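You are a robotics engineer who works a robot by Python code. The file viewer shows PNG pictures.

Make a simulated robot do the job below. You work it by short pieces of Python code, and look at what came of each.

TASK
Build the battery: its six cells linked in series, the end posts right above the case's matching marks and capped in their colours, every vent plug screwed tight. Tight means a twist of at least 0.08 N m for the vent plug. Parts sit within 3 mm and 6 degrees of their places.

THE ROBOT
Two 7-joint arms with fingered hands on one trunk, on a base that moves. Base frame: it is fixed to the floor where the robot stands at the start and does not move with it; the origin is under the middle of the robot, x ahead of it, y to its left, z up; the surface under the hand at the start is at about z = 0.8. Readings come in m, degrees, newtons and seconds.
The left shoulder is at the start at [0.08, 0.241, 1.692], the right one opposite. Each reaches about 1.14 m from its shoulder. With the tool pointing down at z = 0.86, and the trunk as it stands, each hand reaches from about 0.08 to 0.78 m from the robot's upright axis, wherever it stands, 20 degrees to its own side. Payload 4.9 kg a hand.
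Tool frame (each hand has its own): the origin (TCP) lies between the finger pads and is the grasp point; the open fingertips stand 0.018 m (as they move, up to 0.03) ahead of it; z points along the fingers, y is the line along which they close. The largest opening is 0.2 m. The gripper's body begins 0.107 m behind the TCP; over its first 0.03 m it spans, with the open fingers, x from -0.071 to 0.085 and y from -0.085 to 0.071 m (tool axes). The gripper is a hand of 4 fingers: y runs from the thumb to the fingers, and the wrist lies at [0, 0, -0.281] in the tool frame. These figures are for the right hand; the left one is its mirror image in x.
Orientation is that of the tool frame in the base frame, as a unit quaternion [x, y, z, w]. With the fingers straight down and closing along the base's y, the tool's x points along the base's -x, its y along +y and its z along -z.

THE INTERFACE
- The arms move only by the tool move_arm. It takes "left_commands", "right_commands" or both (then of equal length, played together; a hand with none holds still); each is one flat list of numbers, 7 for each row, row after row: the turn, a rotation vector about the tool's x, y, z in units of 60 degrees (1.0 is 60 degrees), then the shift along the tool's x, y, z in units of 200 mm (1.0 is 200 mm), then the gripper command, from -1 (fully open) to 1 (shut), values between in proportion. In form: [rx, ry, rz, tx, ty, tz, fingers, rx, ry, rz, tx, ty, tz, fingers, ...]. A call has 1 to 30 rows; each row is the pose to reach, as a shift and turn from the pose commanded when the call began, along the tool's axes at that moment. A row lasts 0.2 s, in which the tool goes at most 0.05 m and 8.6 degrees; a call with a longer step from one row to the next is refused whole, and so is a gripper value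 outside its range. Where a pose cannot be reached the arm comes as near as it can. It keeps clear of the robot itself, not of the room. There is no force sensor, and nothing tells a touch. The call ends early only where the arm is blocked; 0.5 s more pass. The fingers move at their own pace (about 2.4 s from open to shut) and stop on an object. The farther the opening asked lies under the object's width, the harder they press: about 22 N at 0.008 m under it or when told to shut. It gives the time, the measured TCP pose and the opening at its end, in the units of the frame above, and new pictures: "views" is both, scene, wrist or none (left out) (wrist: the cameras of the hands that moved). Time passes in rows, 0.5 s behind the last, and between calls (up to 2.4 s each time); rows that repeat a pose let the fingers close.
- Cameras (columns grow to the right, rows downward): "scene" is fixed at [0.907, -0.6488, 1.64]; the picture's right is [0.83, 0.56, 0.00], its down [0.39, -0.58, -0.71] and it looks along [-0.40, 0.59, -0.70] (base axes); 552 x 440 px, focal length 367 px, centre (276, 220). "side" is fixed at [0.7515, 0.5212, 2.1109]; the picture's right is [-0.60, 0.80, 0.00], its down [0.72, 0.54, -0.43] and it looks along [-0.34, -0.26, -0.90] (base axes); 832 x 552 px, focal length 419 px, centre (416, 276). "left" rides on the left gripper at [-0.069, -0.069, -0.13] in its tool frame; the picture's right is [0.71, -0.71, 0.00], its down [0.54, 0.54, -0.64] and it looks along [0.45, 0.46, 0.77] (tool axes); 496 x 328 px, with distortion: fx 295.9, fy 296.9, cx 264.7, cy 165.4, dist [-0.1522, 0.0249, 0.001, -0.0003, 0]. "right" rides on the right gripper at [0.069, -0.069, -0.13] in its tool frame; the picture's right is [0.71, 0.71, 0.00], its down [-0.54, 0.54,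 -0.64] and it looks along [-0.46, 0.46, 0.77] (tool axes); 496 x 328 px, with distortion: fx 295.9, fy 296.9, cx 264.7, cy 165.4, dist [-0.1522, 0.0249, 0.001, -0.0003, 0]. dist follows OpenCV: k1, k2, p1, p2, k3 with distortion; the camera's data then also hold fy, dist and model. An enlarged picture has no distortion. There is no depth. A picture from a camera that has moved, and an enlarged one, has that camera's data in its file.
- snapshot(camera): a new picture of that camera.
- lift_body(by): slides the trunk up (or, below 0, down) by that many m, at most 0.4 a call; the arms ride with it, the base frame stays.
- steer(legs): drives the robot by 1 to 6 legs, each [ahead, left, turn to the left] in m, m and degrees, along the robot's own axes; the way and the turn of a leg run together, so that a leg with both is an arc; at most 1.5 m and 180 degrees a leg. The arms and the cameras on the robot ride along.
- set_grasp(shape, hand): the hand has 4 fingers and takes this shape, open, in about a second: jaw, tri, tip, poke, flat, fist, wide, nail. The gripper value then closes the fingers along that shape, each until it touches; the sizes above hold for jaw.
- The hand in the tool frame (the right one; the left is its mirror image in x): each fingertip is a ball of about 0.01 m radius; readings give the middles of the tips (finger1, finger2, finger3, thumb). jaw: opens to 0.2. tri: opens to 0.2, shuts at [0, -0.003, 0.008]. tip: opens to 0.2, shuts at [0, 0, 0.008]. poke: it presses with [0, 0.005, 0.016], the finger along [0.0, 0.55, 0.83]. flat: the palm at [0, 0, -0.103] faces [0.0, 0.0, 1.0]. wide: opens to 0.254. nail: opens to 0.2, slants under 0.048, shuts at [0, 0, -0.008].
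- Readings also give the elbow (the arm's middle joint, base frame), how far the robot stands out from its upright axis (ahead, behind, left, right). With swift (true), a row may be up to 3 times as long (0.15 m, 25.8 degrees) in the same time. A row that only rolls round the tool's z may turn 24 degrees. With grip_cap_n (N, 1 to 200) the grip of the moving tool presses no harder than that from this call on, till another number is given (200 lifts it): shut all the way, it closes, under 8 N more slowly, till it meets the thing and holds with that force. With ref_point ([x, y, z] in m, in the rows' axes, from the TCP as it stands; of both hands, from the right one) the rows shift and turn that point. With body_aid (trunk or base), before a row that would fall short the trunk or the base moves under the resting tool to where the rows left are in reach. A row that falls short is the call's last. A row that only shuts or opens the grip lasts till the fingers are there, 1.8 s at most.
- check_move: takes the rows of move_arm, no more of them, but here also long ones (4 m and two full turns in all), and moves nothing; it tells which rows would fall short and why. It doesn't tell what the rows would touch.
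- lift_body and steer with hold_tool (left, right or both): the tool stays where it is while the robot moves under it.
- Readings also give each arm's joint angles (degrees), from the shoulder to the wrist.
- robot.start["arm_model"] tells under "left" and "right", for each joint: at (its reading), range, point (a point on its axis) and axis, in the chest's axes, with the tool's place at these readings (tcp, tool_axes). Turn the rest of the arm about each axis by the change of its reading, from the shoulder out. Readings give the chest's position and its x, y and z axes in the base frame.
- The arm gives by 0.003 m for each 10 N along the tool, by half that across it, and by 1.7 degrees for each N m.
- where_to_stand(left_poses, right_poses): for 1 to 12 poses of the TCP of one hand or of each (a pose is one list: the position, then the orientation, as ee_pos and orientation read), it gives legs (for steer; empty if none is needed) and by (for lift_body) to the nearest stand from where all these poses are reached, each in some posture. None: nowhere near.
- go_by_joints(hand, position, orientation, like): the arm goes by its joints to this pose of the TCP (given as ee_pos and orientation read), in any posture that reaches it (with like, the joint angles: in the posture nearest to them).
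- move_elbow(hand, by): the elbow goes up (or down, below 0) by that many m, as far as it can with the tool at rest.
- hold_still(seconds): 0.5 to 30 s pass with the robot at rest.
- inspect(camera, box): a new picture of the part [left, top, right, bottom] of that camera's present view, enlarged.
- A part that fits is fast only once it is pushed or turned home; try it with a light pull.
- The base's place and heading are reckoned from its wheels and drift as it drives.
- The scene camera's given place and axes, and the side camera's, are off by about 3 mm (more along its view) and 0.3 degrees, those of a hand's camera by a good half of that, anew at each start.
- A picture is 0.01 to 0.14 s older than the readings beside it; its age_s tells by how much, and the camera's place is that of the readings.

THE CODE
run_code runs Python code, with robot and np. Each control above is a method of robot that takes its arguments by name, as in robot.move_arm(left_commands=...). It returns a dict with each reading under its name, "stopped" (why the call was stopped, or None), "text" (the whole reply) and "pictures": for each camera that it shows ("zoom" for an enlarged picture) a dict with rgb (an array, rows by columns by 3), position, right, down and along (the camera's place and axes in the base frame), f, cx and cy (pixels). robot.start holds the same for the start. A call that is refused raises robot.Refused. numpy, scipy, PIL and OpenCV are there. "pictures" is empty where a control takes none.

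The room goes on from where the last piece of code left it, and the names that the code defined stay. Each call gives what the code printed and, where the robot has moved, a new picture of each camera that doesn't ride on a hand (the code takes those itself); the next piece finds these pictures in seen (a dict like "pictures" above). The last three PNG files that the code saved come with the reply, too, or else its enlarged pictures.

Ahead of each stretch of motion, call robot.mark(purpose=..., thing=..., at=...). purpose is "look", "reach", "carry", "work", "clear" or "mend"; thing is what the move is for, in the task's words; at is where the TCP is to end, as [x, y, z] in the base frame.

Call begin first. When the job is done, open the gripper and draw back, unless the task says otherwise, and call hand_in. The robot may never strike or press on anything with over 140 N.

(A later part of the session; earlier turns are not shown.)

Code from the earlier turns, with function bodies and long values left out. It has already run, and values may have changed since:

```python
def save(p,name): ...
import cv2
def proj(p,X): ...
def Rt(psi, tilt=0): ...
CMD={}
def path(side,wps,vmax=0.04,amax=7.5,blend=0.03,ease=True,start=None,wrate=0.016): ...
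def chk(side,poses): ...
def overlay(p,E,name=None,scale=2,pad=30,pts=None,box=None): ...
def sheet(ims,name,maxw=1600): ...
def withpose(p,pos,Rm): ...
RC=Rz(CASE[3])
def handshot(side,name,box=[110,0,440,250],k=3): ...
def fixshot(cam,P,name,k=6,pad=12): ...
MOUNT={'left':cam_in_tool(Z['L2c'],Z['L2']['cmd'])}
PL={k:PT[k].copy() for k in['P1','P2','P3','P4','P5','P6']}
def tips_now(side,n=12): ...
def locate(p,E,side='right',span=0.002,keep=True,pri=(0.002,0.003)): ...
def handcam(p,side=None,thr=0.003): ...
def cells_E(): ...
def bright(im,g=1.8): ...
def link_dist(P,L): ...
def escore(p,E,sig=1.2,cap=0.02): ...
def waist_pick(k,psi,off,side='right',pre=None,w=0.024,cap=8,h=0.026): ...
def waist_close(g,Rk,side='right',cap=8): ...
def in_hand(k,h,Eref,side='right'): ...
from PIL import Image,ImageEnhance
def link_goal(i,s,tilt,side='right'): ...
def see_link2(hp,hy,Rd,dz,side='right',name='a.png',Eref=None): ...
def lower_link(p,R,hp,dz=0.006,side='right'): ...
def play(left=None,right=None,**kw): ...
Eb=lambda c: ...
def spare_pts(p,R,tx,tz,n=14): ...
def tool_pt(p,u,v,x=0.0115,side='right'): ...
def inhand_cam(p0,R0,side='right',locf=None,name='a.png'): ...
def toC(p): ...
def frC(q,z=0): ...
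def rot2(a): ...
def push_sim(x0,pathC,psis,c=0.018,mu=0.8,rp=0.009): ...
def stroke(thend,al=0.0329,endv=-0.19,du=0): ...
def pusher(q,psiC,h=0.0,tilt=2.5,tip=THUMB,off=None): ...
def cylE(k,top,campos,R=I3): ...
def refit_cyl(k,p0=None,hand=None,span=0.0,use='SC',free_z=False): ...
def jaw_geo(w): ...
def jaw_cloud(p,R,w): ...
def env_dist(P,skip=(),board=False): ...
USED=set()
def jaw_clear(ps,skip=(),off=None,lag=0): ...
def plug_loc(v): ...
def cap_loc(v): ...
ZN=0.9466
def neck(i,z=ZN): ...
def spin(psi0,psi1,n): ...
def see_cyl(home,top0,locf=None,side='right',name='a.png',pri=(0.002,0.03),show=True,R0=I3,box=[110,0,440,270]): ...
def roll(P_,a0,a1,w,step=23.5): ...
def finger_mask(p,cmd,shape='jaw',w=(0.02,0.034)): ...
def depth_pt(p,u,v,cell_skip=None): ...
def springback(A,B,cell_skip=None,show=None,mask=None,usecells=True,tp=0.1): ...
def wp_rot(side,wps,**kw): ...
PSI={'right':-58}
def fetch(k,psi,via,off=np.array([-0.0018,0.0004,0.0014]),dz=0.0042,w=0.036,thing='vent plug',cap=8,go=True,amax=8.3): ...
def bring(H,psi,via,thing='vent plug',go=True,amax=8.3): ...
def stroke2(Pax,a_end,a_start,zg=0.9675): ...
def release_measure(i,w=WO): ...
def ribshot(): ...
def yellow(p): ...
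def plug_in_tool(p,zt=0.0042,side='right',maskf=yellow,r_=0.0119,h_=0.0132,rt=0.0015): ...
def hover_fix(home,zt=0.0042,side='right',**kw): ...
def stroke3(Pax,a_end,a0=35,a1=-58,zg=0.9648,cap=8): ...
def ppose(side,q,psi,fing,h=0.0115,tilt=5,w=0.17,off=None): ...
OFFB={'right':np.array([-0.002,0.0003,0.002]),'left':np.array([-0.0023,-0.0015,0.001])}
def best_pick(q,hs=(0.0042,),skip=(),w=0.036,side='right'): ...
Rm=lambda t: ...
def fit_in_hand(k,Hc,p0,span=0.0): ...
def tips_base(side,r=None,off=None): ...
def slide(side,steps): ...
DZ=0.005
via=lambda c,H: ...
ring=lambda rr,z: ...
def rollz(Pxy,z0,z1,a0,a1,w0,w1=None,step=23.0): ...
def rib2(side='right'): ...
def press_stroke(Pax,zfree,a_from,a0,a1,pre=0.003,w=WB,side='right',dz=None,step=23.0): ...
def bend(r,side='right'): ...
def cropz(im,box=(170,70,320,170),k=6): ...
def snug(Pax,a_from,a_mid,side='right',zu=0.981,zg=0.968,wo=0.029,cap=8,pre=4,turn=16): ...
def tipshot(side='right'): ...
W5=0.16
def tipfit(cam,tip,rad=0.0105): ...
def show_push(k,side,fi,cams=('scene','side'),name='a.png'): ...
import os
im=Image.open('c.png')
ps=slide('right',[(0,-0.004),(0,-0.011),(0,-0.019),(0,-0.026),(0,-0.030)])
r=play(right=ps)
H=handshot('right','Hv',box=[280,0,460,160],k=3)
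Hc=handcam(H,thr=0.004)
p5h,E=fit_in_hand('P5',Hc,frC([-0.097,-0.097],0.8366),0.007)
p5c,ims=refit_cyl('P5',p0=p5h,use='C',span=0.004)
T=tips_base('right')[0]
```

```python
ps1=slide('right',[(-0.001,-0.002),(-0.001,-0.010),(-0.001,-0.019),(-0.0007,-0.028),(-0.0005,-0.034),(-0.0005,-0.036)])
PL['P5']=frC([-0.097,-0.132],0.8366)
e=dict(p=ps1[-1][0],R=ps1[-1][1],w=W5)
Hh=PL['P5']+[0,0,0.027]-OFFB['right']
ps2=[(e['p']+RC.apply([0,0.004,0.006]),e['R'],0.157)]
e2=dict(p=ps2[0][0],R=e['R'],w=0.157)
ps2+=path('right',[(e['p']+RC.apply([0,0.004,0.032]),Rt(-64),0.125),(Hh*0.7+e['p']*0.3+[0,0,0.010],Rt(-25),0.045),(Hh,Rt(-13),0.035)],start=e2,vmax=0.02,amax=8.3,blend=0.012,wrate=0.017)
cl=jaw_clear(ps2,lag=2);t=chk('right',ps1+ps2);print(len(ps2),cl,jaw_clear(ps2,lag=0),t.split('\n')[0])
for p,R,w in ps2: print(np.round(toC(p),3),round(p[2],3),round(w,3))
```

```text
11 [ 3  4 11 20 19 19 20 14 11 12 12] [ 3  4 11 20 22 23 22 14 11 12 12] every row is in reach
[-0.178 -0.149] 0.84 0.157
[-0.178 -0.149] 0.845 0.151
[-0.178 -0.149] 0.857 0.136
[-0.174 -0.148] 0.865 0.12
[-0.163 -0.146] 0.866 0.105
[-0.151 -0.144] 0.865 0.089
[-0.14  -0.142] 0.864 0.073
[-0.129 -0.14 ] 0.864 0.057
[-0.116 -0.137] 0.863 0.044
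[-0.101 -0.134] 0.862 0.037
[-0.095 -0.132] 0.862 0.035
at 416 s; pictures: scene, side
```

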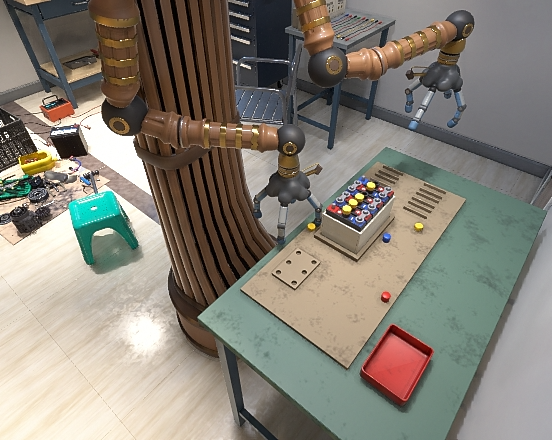

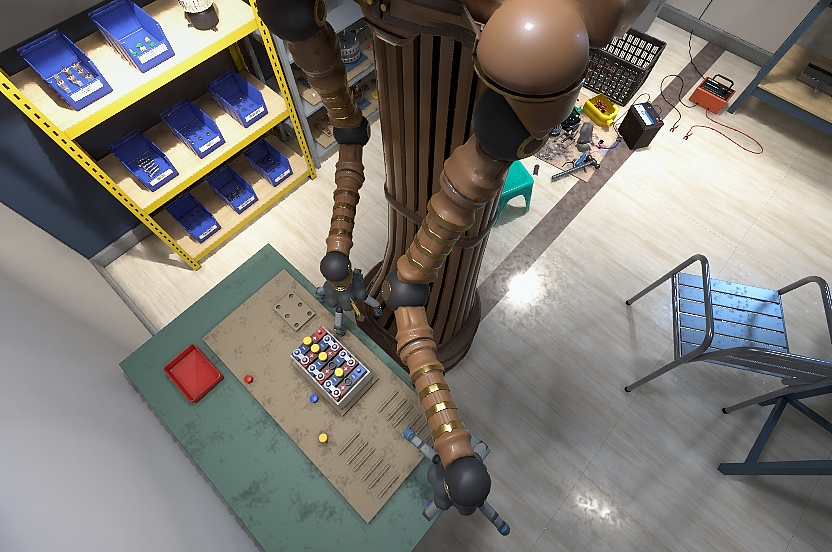

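```python
ps2=[(e['p']+RC.apply([0,0.005,0.008]),e['R'],0.16)]
e2=dict(p=ps2[0][0],R=e['R'],w=0.16)
ps2+=path('right',[(e['p']+RC.apply([0,0.006,0.032]),Rt(-64),0.135),(Hh*0.7+e['p']*0.3+[0,0,0.010],Rt(-25),0.047),(Hh,Rt(-13),0.035)],start=e2,vmax=0.02,amax=8.3,blend=0.012,wrate=0.017)
cl=jaw_clear(ps2,lag=2);t=chk('right',ps1+ps2);print(len(ps2),cl,t.split('\n')[0]);assert t.startswith('every') and cl.min()>2
robot.mark(purpose='work',thing='vent plug',at=ps1[-1][0].tolist())
r=play(right=ps1)
robot.mark(purpose='reach',thing='vent plug',at=Hh.tolist())
r=play(right=ps2);PSI['right']=-13;print(r['right_fingertips'])
H=handshot('right','Hv',box=[130,20,420,260],k=3);Hc=handcam(H,thr=0.004)
p5h,E=fit_in_hand('P5',Hc,PL['P5'],0.008)
p5c,ims=refit_cyl('P5',p0=p5h,use='C',span=0.003)
print(best_pick(toC(p5h),hs=(0.005,),skip=('P5',),w=0.034))
sheet([bright(overlay(Hc,E,scale=1.2,pad=250),1.3)]+ims,'a.png')
```

```text
11 [ 5  6 16 20 17 18 19 14 11 12 12] every row is in reach
t=417.6 right rows=6 pos=[0.4743 0.0169 0.8354] err_mm=[-1.7 -0.5  1.1] rot_err=[-0.02  0.11  0.01] w=0.1573 j=[-19.7, -23.3, -9.5, 108.0, -3.9, -85.0, 96.6]
t=420.3 right rows=11 pos=[0.5599 0.0292 0.8621] err_mm=[-0.5 -0.5  0.5] rot_err=[-0.23  0.11  0.25] w=0.0404 j=[-28.9, -13.3, -0.1, 104.6, -0.1, -91.4, 41.7]
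[[0.0239, -0.0001, 0.0064], [-0.0002, 0.024, 0.006], [-0.0244, 0.0003, 0.006], [-0.0004, -0.0305, 0.007]]
P5 [0.5566 0.0344 0.8366] inl 0.76 case [-0.0992 -0.1278]
P5 [0.5569 0.032  0.8366] moved [-1.5  2.   0. ] inl 0.79 case [-0.0987 -0.1302]
[(np.float64(8.0), 78, 0.005), (np.float64(7.4), 81, 0.005), (np.float64(6.0), 84, 0.005)]
at 420 s; pictures: scene, side, a.png
```

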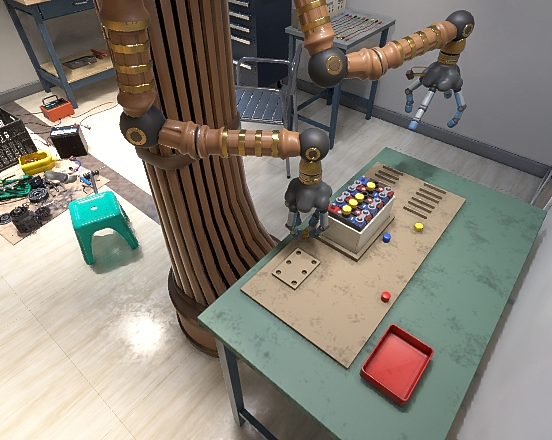

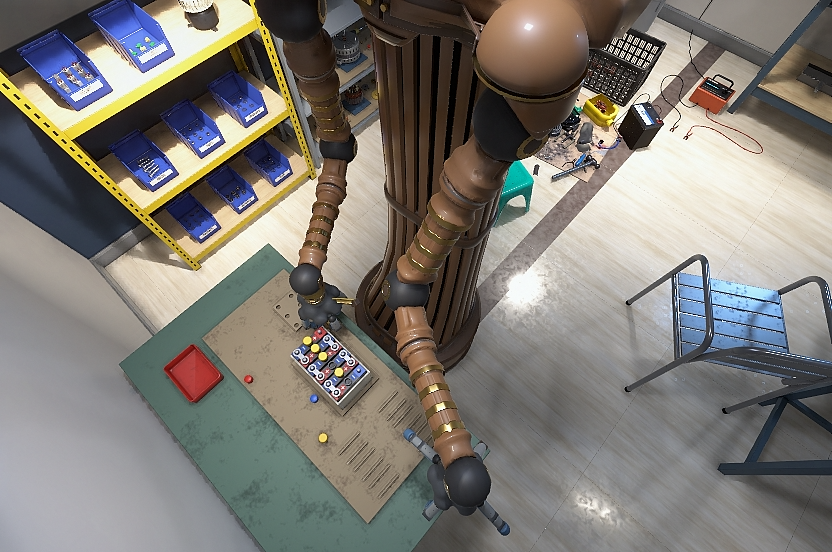

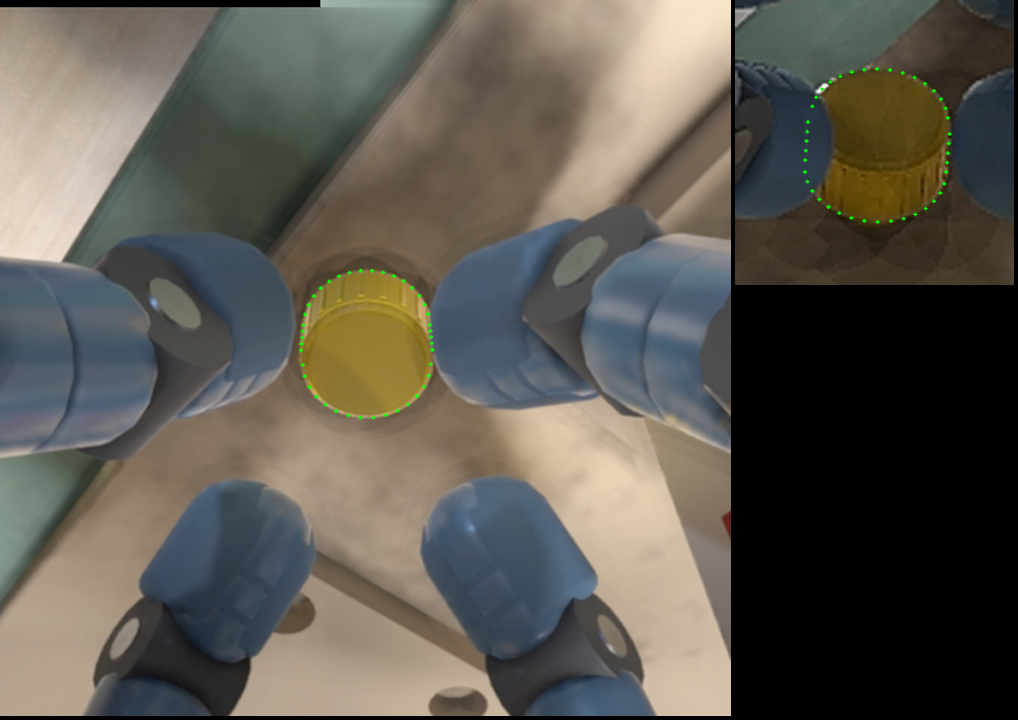

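```python
PL['P5']=np.array([0.5565,0.0332,0.8366])
g=np.array([0.5581,0.0327,0.8402])
ps=[(g+[0.0005,-0.0005,0.017],Rt(-14),0.035),(g+[0,0,0.009],Rt(-15),0.035),(g+[0,0,0.002],Rt(-15),0.035),(g,Rt(-15),0.035)]
print(jaw_clear(ps,('P5',)),chk('right',ps).split('\n')[0])
robot.mark(purpose='reach',thing='vent plug',at=g.tolist())
r=play(right=ps+[(g,Rt(-15),0.0)],grip_cap_n=8);print(r['right_fingertips']);PSI['right']=-15;USED.add('P5')
H=handshot('right','Hv',box=[170,40,370,220],k=4)
def held_overlay(H,zt,side='right',r_=0.0119,h_=0.0132,name='a.png'):
    a,b=MOUNT[side];cam=withpose(H,a,b.as_matrix());th=np.linspace(0,2*np.pi,60);ring=lambda rr,z:np.c_[rr*np.cos(th),rr*np.sin(th),np.full(60,z)]
    im=np.asarray(H['rgb']).astype(np.uint8).copy()
    for M in (ring(r_-0.0015,zt),ring(r_,zt+0.0015),ring(r_,zt+h_)):
        for u in proj(cam,M):cv2.circle(im,(int(u[0]),int(u[1])),1,(0,255,0),-1)
    Image.fromarray(im).save(name)
held_overlay(H,DZ)
Hn=neck(4,0.9745)-np.r_[-0.0018,0.0013,0]
via=lambda c,H:[(c['p']+RC.apply([-0.005,-0.005,0.04]),-13,0.0),(c['p']+RC.apply([-0.003,-0.003,0.13]),0,0.0),(np.r_[c['p'][:2]*0.72+H[:2]*0.28,1.0],14,0.0),(np.r_[c['p'][:2]*0.15+H[:2]*0.85,1.0],35,0.0)]
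bring(Hn,39,via,go=False)
```

```text
[13 12  9  8] every row is in reach
t=422.9 right rows=5 pos=[0.5579 0.0325 0.8416] err_mm=[-0.2 -0.2  1.4] rot_err=[ 0.07 -0.09  0.05] w=0.0216 j=[-28.6, -13.2, -0.8, 101.6, -0.2, -88.2, 44.1]
[[0.0183, -0.0003, 0.0077], [0.001, 0.019, 0.0067], [-0.0208, -0.0002, 0.0082], [-0.0008, -0.0189, 0.0072]]
12 [15 22 22 29 36 29 33 29 24 22 11  4] every row is in reach
at 423 s; pictures: scene, side, a.png
```

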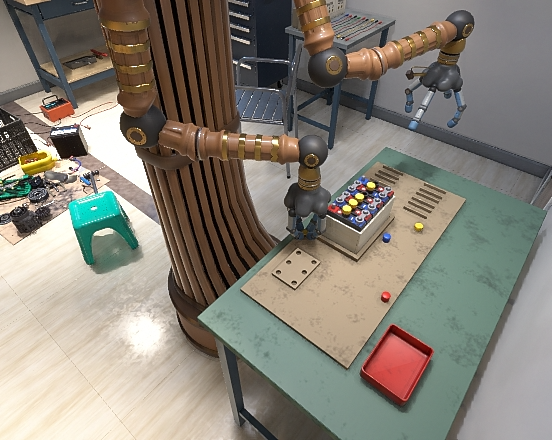

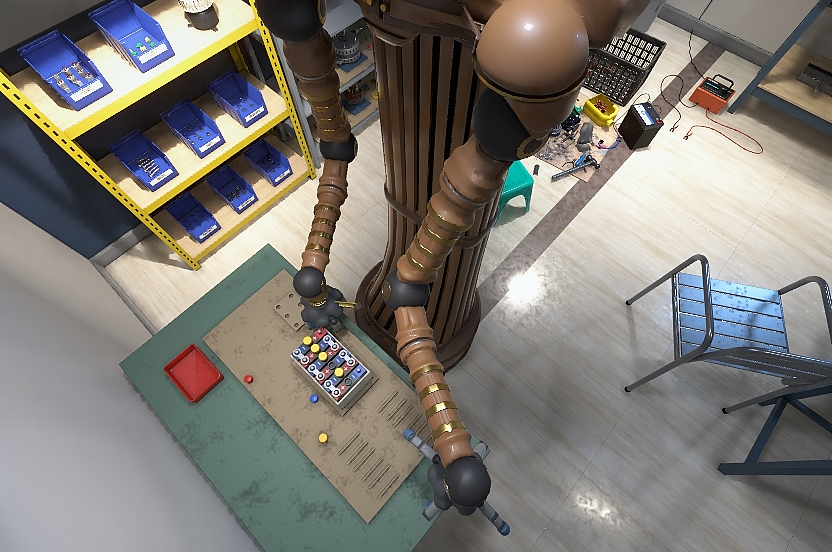

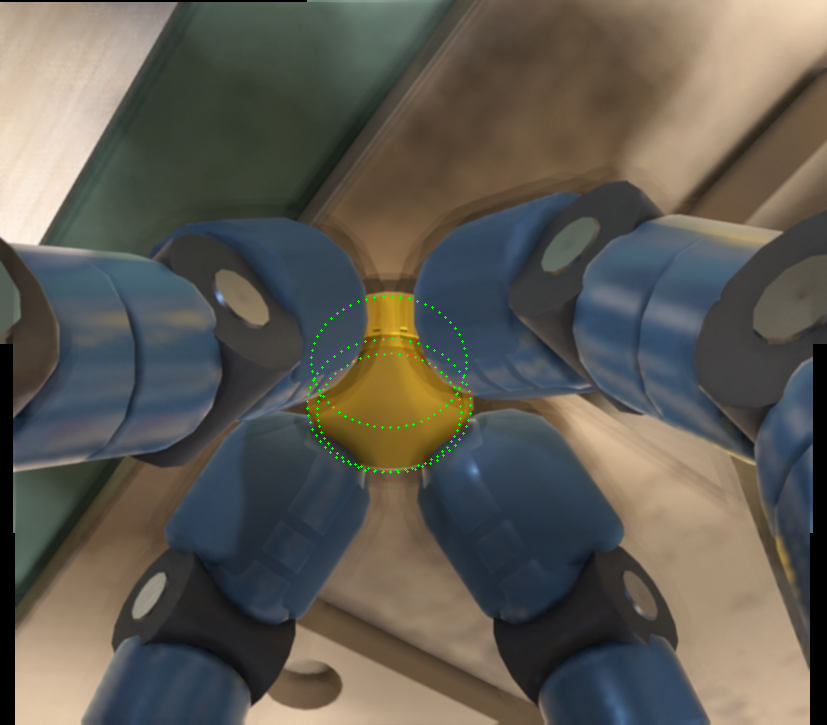

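```python
bring(Hn,39,via,go=True)
top,off,q=hover_fix(neck(4,ZN+0.0132),zt=DZ)
H=handshot('right','Hv',box=[170,40,370,220],k=4);held_overlay(H,DZ)
```

```text
12 [15 22 22 29 36 29 33 29 24 22 11  4] every row is in reach
t=425.8 right rows=12 pos=[0.671  0.1664 0.9741] err_mm=[-0.5  0.1 -0.4] rot_err=[-0.05  0.15 -0.08] w=0.0204 j=[-36.0, 8.8, -0.5, 96.9, -0.1, -105.8, -2.6]
[[0.0183, -0.0003, 0.0077], [-0.0004, 0.0191, 0.0075], [-0.0208, -0.0002, 0.0082], [-0.0005, -0.0191, 0.0083]]
locate: d [-0.5 -0.8  0.2] [-0.25 -0.19  0.1 ] inl 0.25 tcp-cmd [-2.   0.   1.8]
plug in tool [ 0.6 -0.7] res [ 0.4 -0.4 -1.9  2.1]
top vs home [-1.1 -1.4 11.5]
at 426 s; pictures: scene, side, b.png, a.png
```

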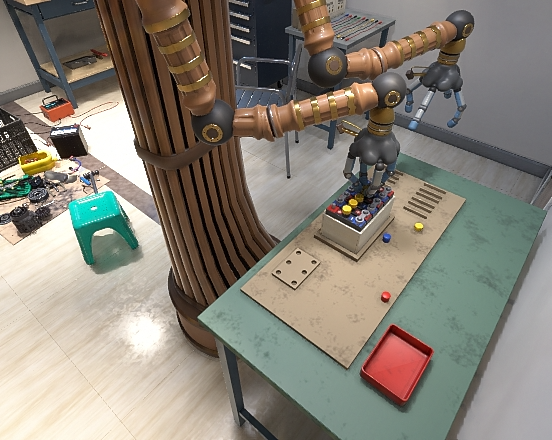

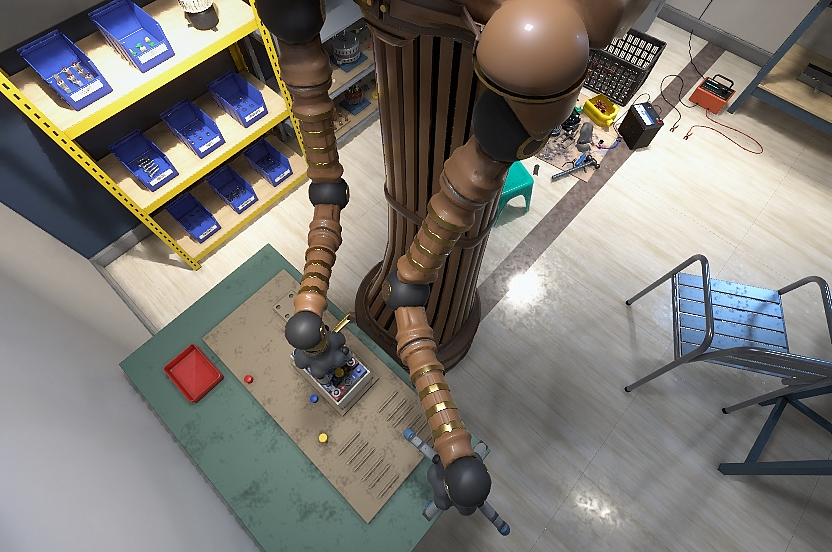

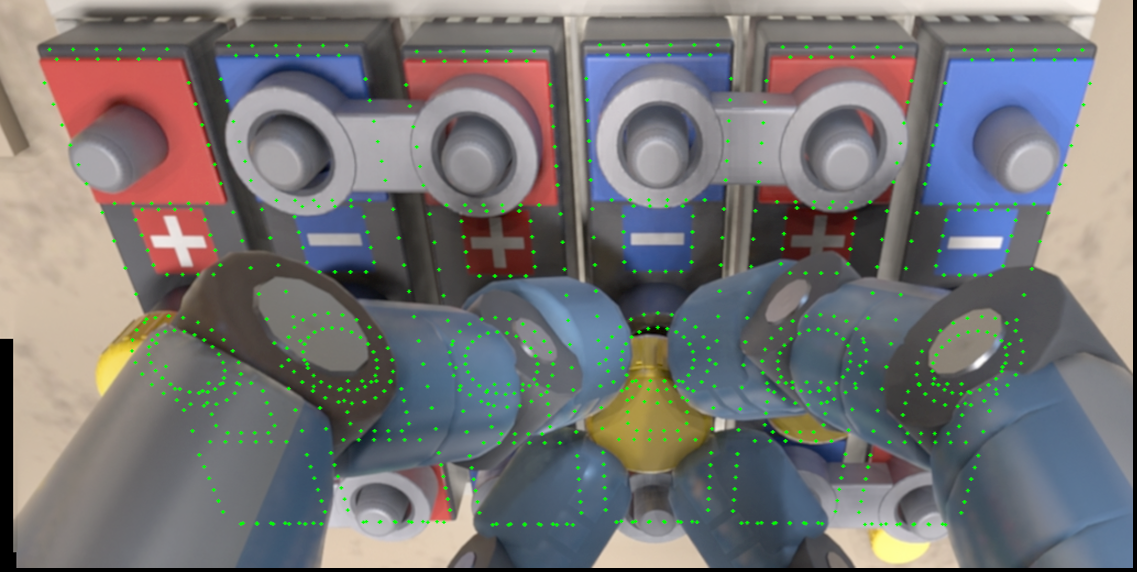

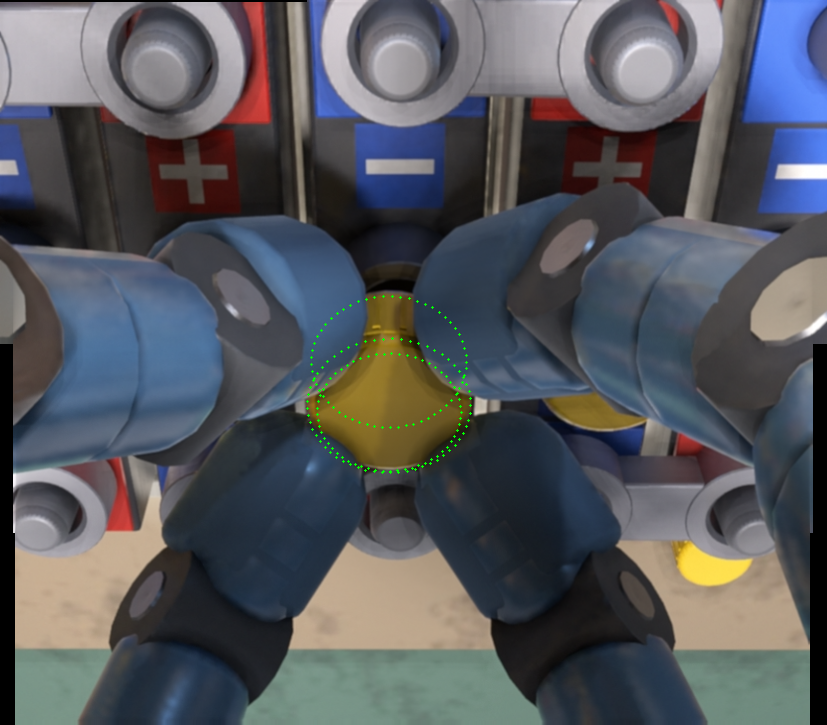

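```python
c=CMD['right'];Pax=c['p']+RC.apply([0.0006,0.0013,0]);Pax[2]=0.9656
ps=[(Pax+[0,0,0.007],Rt(42),0.0),(Pax+[0,0,0.002],Rt(44),0.0),(Pax,Rt(44),0.0),(Pax,Rt(41),0.0),(Pax,Rt(38),0.0)]
robot.mark(purpose='carry',thing='vent plug',at=Pax.tolist())
r=play(right=ps);print(r['right_fingertips']);PSI['right']=38;bend(r)
top,off,q=hover_fix(neck(4,ZN+0.0132),zt=DZ)
H=handshot('right','Hv',box=[170,40,370,220],k=4);held_overlay(H,DZ)
```

```text
t=427.0 right rows=5 pos=[0.673  0.1673 0.9711] err_mm=[ 0.8 -0.2  5.5] rot_err=[-0.1  -0.21  0.15] w=0.0204 j=[-35.9, 8.7, -0.6, 96.4, -0.1, -104.8, -1.9]
[[0.0183, -0.0003, 0.0077], [0.0013, 0.0193, 0.0069], [-0.0198, 0.0, 0.0073], [-0.0005, -0.0191, 0.0083]]
bend mm [0.3 1.3 0.  0.5] mean 0.52 radius [18.3 19.3 19.8 19.1]
locate: d [ 0.1 -2.5 -1.2] [-0.27  0.08  1.22] inl 0.18 tcp-cmd [-1.4 -1.7  5.9]
plug in tool [ 0.4 -0.4] res [-0.   0.  -1.3  1.5]
top vs home [ 0.8 -1.6  6.7]
at 427 s; pictures: scene, side, b.png, a.png
```

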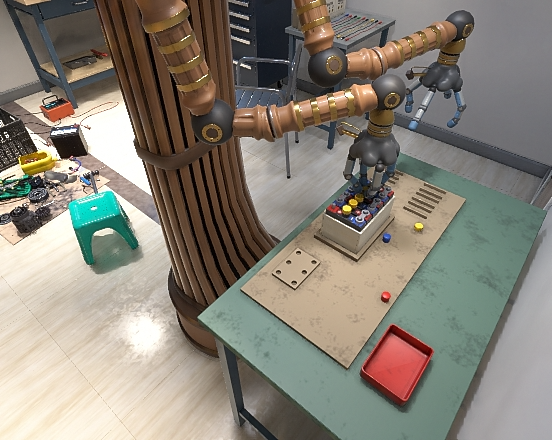

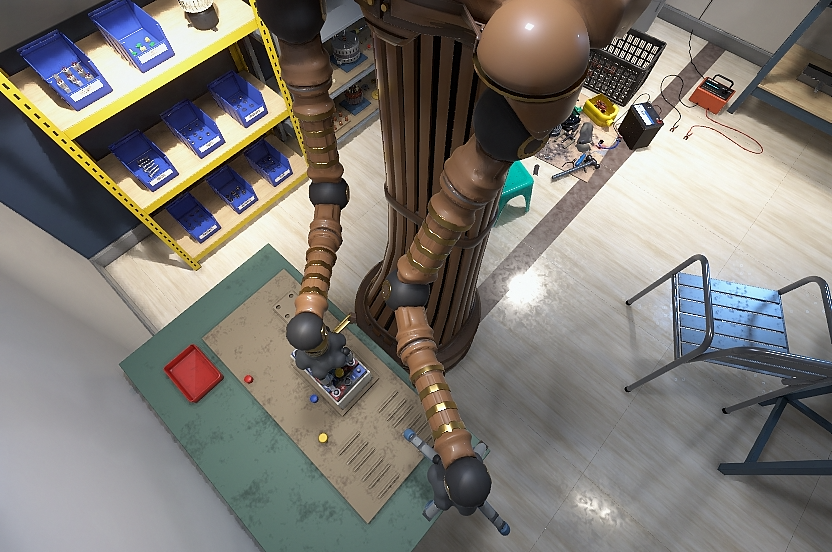

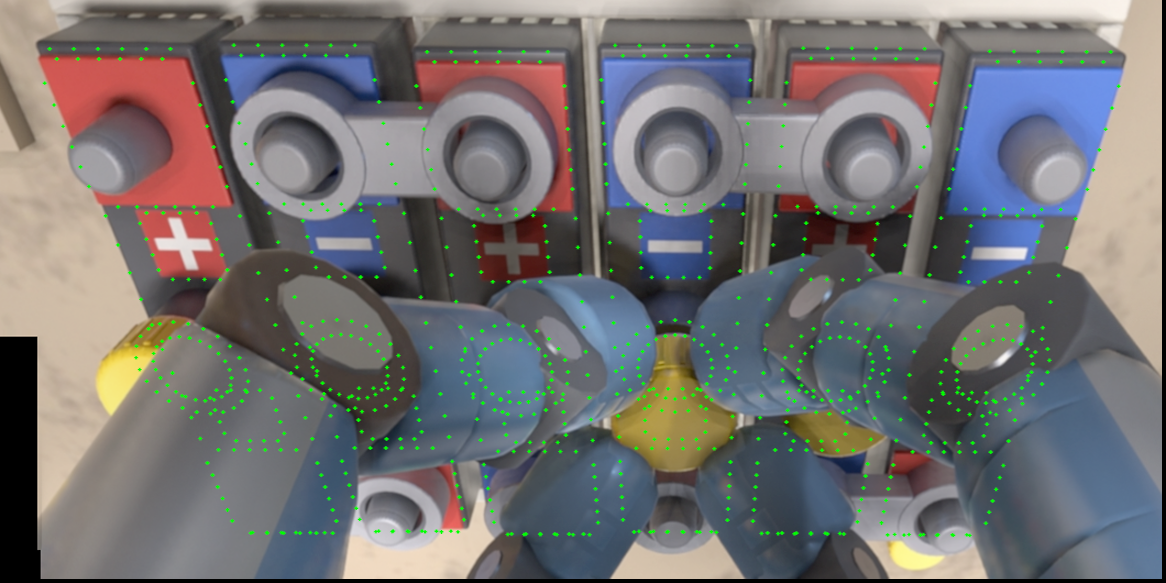

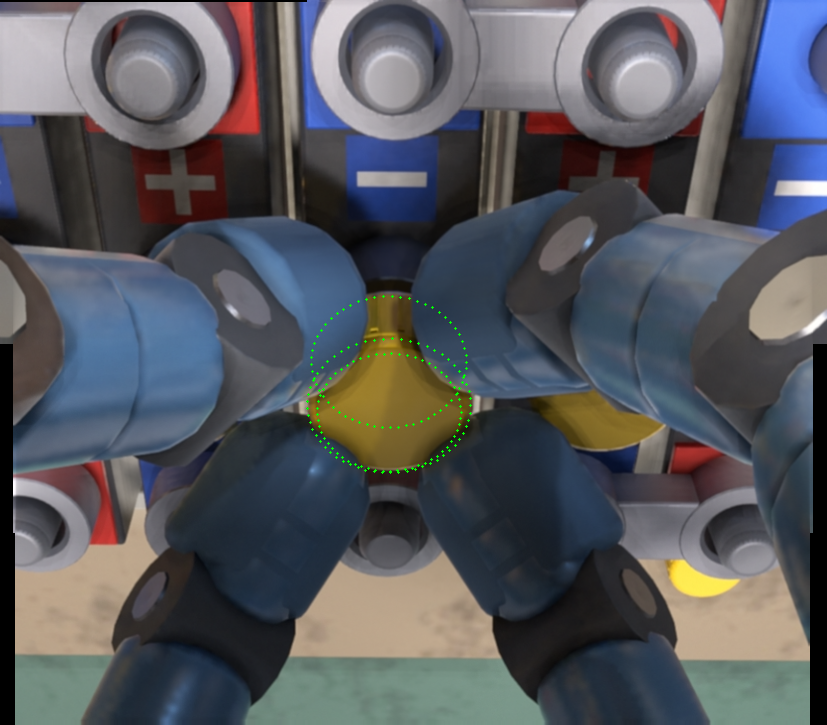

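```python
C2=fixshot('scene',[neck(4,0.94)+[-0.02,-0.02,0],neck(4,0.97)+[0.02,0.02,0],neck(4,0.94)+[0.02,-0.02,0]],'Cv2')
u0=proj(C2,neck(4,0.955)[None])[0].astype(int);im=np.asarray(C2['rgb']).astype(np.uint8)[max(0,u0[1]-90):u0[1]+90,max(0,u0[0]-110):u0[0]+110]
sheet([bright(cv2.resize(im,None,fx=4,fy=4,interpolation=cv2.INTER_CUBIC),1.8)],'b.png')
H6=handshot('right','H6',box=[225,75,305,185],k=6);sheet([bright(cv2.resize(np.asarray(H6['rgb']).astype(np.uint8),None,fx=1.5,fy=1.5,interpolation=cv2.INTER_CUBIC),2.0)],'a.png')
```

```text
at 427 s; pictures: b.png, a.png
```

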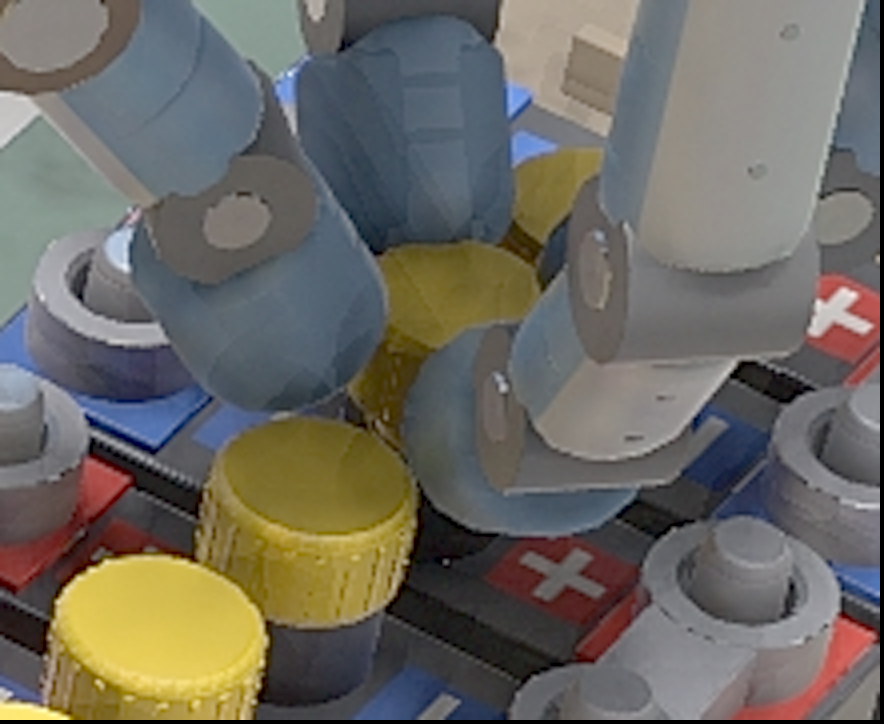

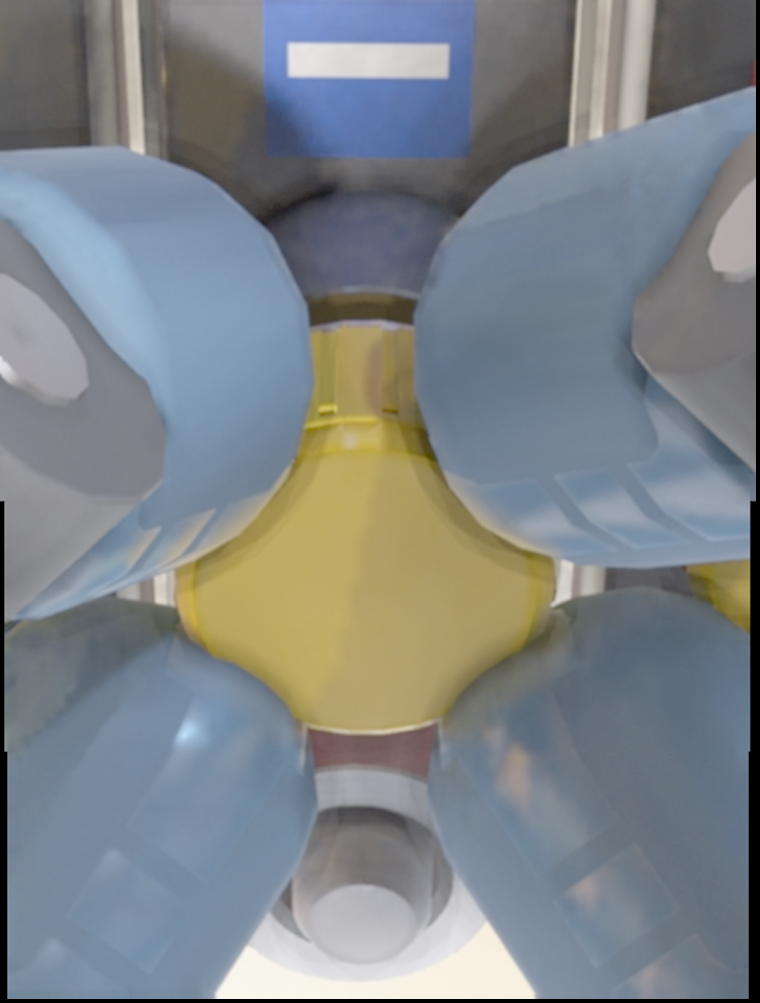

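```python
ps=[(Pax+[0,0,0.0035],Rt(39),0.0),(Pax+[0,0,0.0035],Rt(39),0.030),(Pax+[0,0,0.011],Rt(39),0.030),(Pax+[0,0,0.0205],Rt(39),0.030)]
robot.mark(purpose='work',thing='vent plug',at=ps[-1][0].tolist())
r=play(right=ps);print(r['right_fingertips']);PSI['right']=39
def top_check(i,name='b.png',hs=(0,0.0058)):
    C2=fixshot('scene',[neck(i,0.94)+[-0.02,-0.02,0],neck(i,0.97)+[0.02,0.02,0],neck(i,0.94)+[0.02,-0.02,0]],'Cv2',pad=14)
    u0=proj(C2,neck(i,0.958)[None])[0].astype(int);x0,y0=max(0,u0[0]-110),max(0,u0[1]-80);im=np.asarray(C2['rgb']).astype(np.uint8)[y0:u0[1]+90,x0:u0[0]+110]
    im=np.asarray(bright(cv2.resize(im,None,fx=4,fy=4,interpolation=cv2.INTER_CUBIC),1.6)).copy();th=np.linspace(0,2*np.pi,50)
    for j in range(max(1,i-2),min(6,i+1)+1):
        for h,col in zip(hs if j==i else (0,),((0,255,0),(255,0,255))):
            for u in proj(C2,neck(j,ZN+0.0132+h-0.0007)+0.0114*np.c_[np.cos(th),np.sin(th),0*th]):cv2.circle(im,(int((u[0]-x0)*4+1.5),int((u[1]-y0)*4+1.5)),1,col,-1)
    Image.fromarray(im).save(name)
top_check(4)
H6=handshot('right','H6',box=[205,55,325,185],k=6);save(H6,'a.png')
Rr=handcam(handshot('right','Rx',box=[70,0,460,250]),thr=0.004);Rc,off,E=locate(Rr,cells_E(),keep=False)
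```

```text
t=429.0 right rows=4 pos=[0.6713 0.1663 0.986 ] err_mm=[-0.9 -1.2 -0.1] rot_err=[-0.05 -0.1  -0.29] w=0.03 j=[-35.8, 9.0, -0.8, 98.4, -0.1, -107.1, -2.4]
[[0.0243, 0.0, 0.0091], [0.0006, 0.0258, 0.0085], [-0.0255, -0.0001, 0.0082], [-0.0003, -0.0244, 0.0079]]
locate: d [-0.6 -1.5  0. ] [-0.06 -0.05 -0.06] inl 0.24 tcp-cmd [-2.1 -0.7  1.6]
at 429 s; pictures: scene, side, b.png, a.png
```

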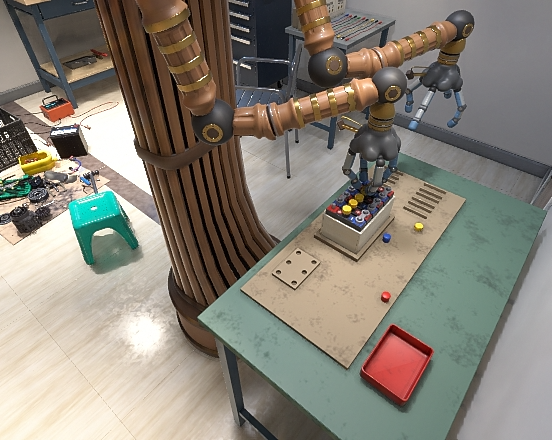

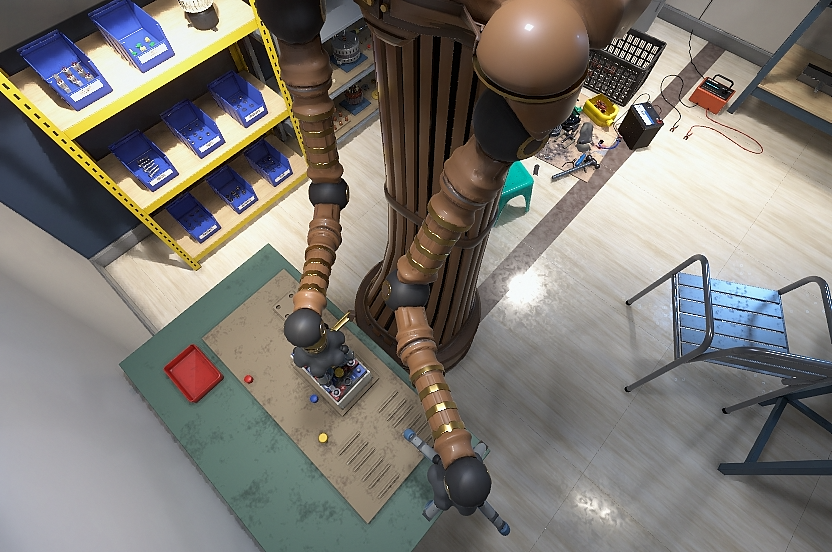

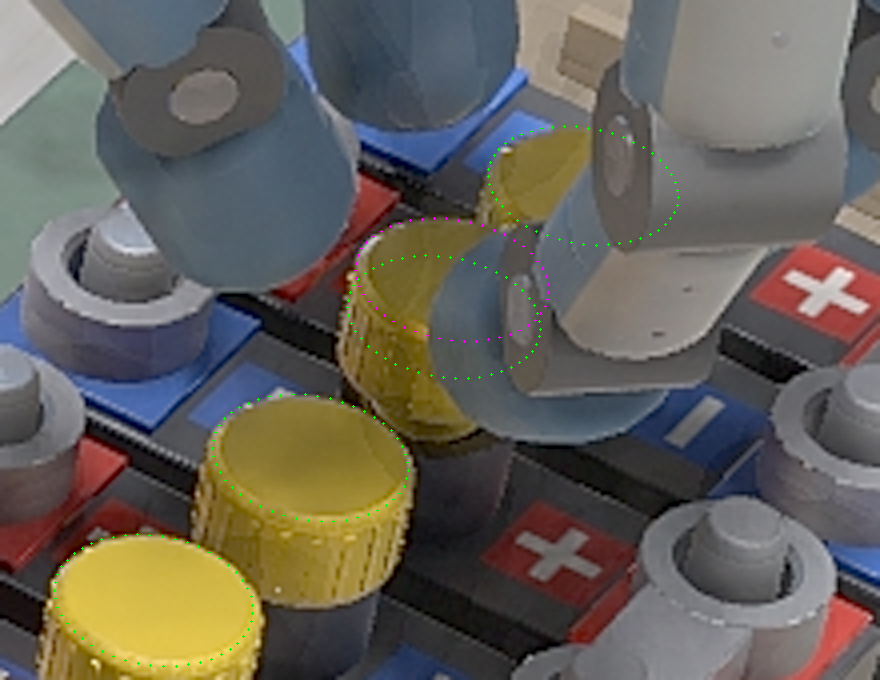

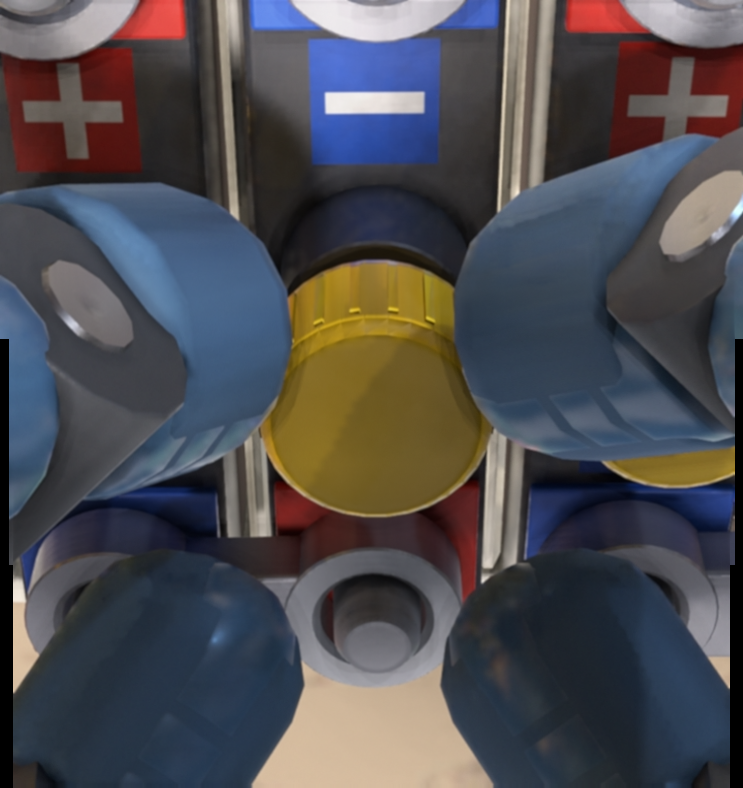

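```python
c=CMD['right'];Pax=c['p'].copy();Pax[:2]+=[-0.0003,0.0]
W3=0.005
ps=rollz(Pax,c['p'][2],c['p'][2],39,198,0.030,W3)+[(np.r_[Pax[:2],0.9815],Rt(198),W3),(np.r_[Pax[:2],0.9772],Rt(198),W3)]
ps2=rollz(Pax,0.9772,0.9745,198,-127,W3)
t=chk('right',ps+ps2);print(len(ps+ps2),t.split('\n')[0]);assert t.startswith('every')
robot.mark(purpose='work',thing='vent plug',at=ps2[-1][0].tolist())
r=play(right=ps);bend(r);rb=[rib2()]
r=play(right=ps2);bend(r);PSI['right']=-127;rb.append(rib2())
Rr=handcam(handshot('right','Rx',box=[70,0,460,250]),thr=0.004);Rc,off,E=locate(Rr,cells_E(),keep=False)
T=tips_base('right',off=off);print('ball centres above home top',np.round((T[:,2]-ZN-0.0132)*1000,1))
sheet(rb+[cropz(x,k=3) for x in rb],'a.png',2000);top_check(4)
```

```text
26 every row is in reach
t=431.5 right rows=10 pos=[0.6721 0.168  0.9819] err_mm=[0.2 0.5 4.7] rot_err=[-0.35  0.11  0.14] w=0.0063 j=[-21.3, 9.6, -17.4, 97.2, 2.8, -106.5, -159.1]
bend mm [-0.2  0.   0.1 -0.4] mean -0.12 radius [13.2 13.4 14.1 12.6]
t=435.4 right rows=16 pos=[0.6728 0.1678 0.9782] err_mm=[0.9 0.3 3.7] rot_err=[-0.22  0.07  0.17] w=0.0053 j=[-46.4, 9.2, 11.3, 97.0, -2.1, -106.0, 161.3]
bend mm [-0.9  0.  -0.2 -0.4] mean -0.38 radius [13.3 13.2 12.7 12.6]
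locate: d [-1.3  0.3  2.4] [0.04 0.11 0.36] inl 0.22 tcp-cmd [-2.8  1.1  4. ]
ball centres above home top [ 9.3 10.5 10.9 10.4]
at 435 s; pictures: scene, side, a.png, b.png
```

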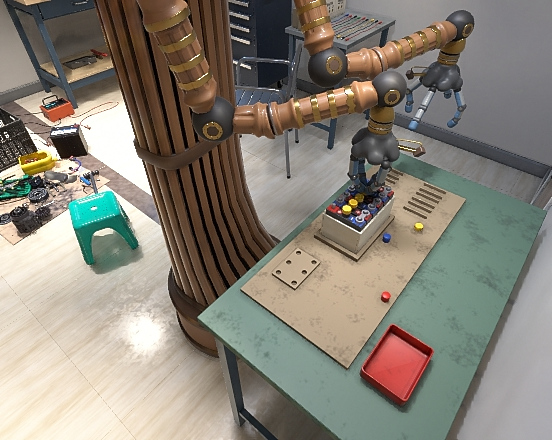

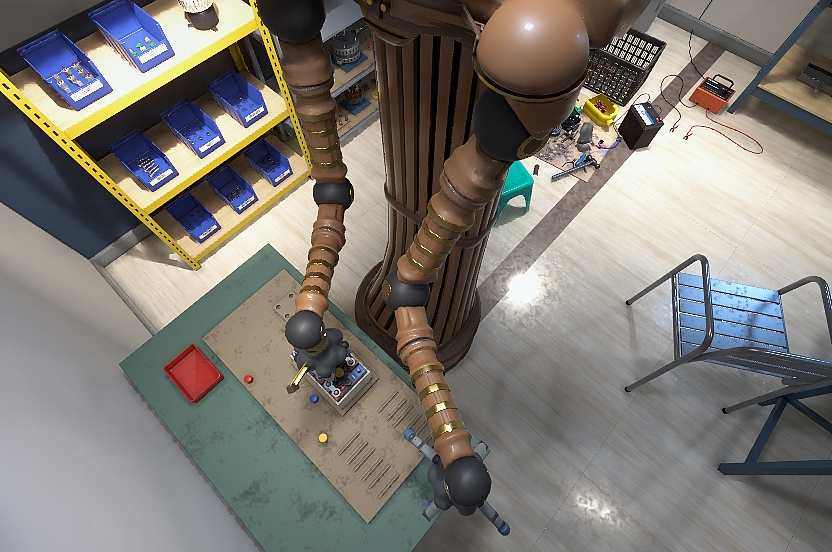

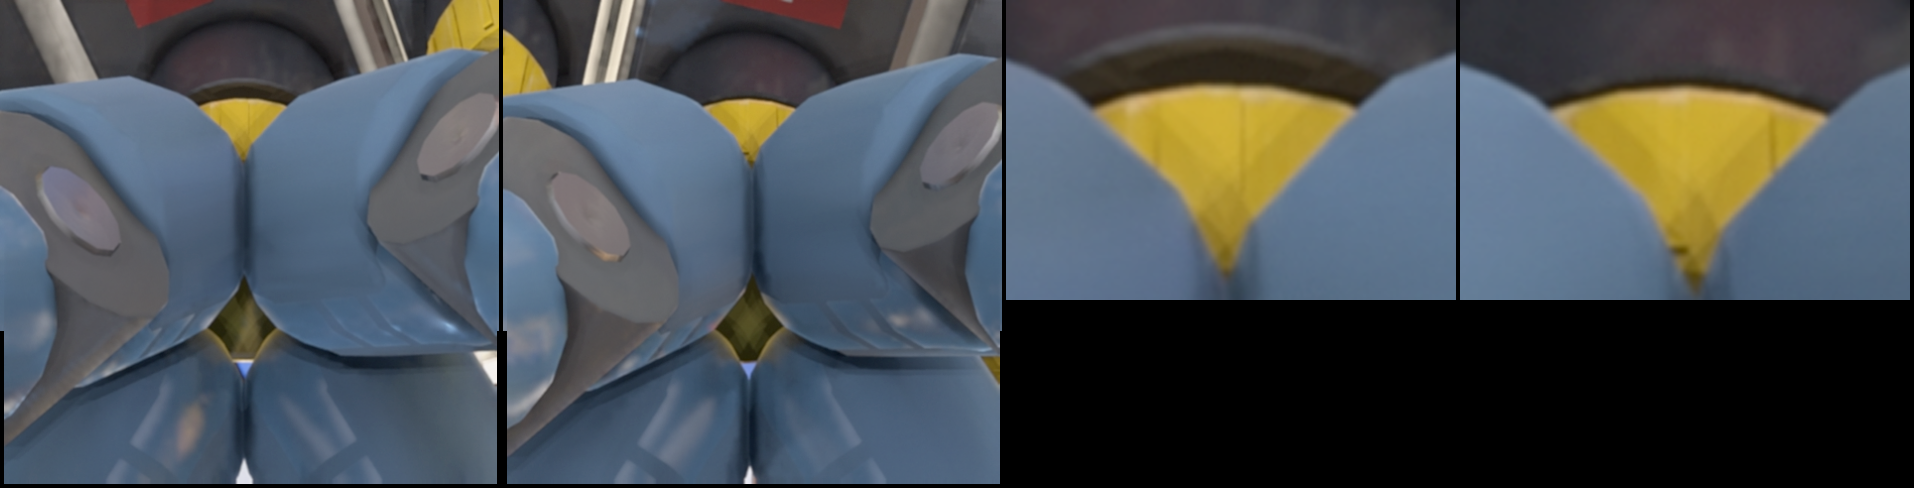

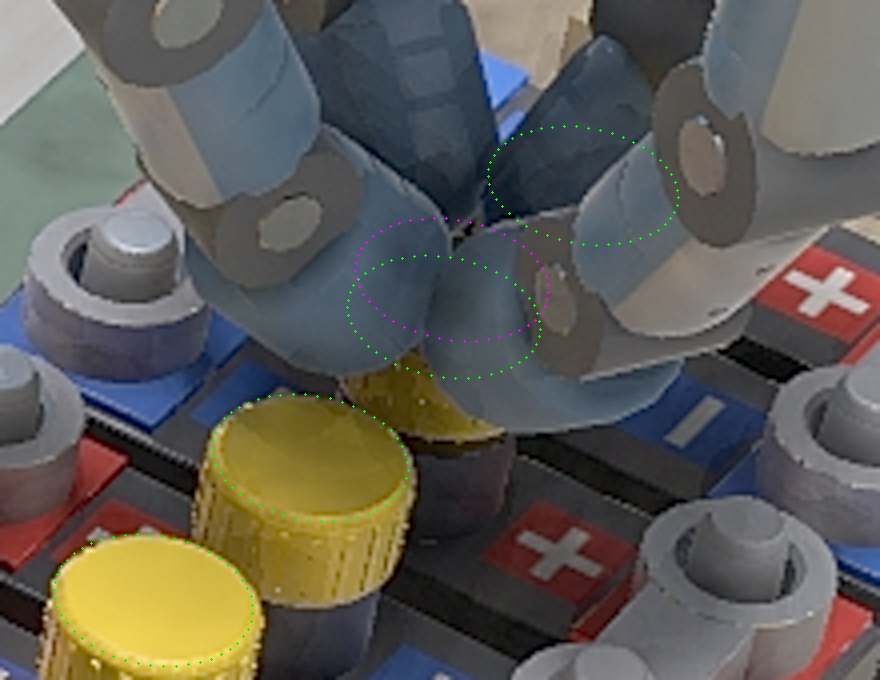

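```python
ps,ps2=press_stroke(Pax,0.9783,-127,198,-127,pre=0.0038,w=W3)
assert chk('right',ps).startswith('every')
robot.mark(purpose='work',thing='vent plug',at=ps2[-1][0].tolist())
r=play(right=ps);rb=[rib2()]
r=play(right=ps2);bend(r);PSI['right']=-127;rb.append(rib2())
ps,ps2=press_stroke(Pax,0.9757,-127,100,-47,pre=0.0072,w=W3,dz=0.0008,step=22)
assert chk('right',ps+ps2).startswith('every')
r=play(right=ps);bend(r);rb.append(rib2())
r=play(right=ps2);print(r['right_fingertips']);bend(r);PSI['right']=-47;rb.append(rib2())
Rr=handcam(handshot('right','Rx',box=[70,0,460,250]),thr=0.004);Rc,off,E=locate(Rr,cells_E(),keep=False)
sheet(rb+[cropz(x,k=3) for x in rb],'a.png',2030)
```

```text
t=439.4 right rows=18 pos=[0.6717 0.1679 0.9809] err_mm=[-0.2  0.4  6.4] rot_err=[-0.16 -0.03  0.23] w=0.0053 j=[-21.3, 9.5, -17.3, 97.2, 2.8, -106.2, -159.1]
t=443.2 right rows=16 pos=[0.6727 0.1675 0.9746] err_mm=[ 0.8 -0.   2.8] rot_err=[-0.33  0.11  0.28] w=0.0052 j=[-46.7, 9.3, 11.7, 96.6, -2.2, -105.8, 161.2]
bend mm [-0.7  0.3 -0.5 -0.4] mean -0.32 radius [13.6 12.9 12.9 12.6]
t=446.5 right rows=13 pos=[0.6728 0.1677 0.9742] err_mm=[0.9 0.2 5.7] rot_err=[0.11 0.01 0.1 ] w=0.0068 j=[-30.1, 9.1, -7.1, 96.6, 1.2, -105.3, -62.7]
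bend mm [-0.7  0.3 -0.4 -0.4] mean -0.3 radius [13.6 12.9 13.1 12.6]
t=448.6 right rows=8 pos=[0.6732 0.1674 0.974 ] err_mm=[ 1.3 -0.1  6.3] rot_err=[-0.26  0.02  0.43] w=0.005 j=[-39.5, 9.3, 3.5, 96.3, -0.7, -105.6, 82.0]
[[0.013, -0.001, 0.0093], [0.0003, 0.0127, 0.0094], [-0.013, 0.0027, 0.0089], [0.0007, -0.0124, 0.0077]]
bend mm [ 1.   0.3  2.7 -0.7] mean 0.82 radius [13.  12.7 13.3 12.4]
locate: d [-1.1 -0.6 -0.4] [-0.29  0.19  0.77] inl 0.27 tcp-cmd [-2.6  0.2  7.5]
at 449 s; pictures: scene, side
```

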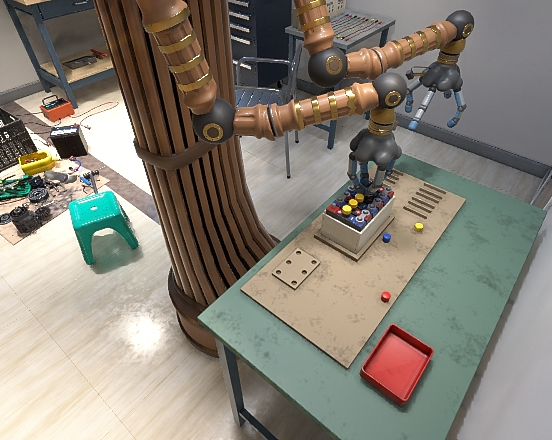

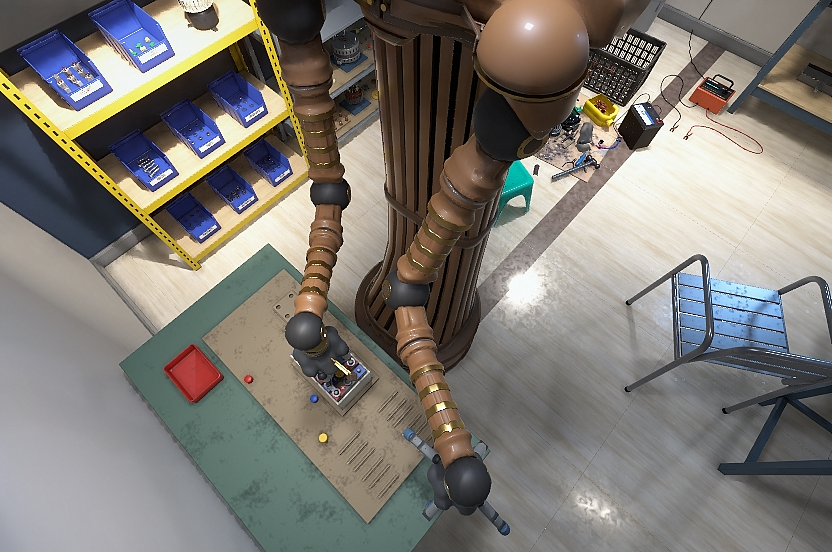

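```python
sheet(rb,'a.png',1100);sheet([cropz(x,k=3) for x in rb],'b.png',1000)
```

```text
at 449 s; pictures: a.png, b.png
```

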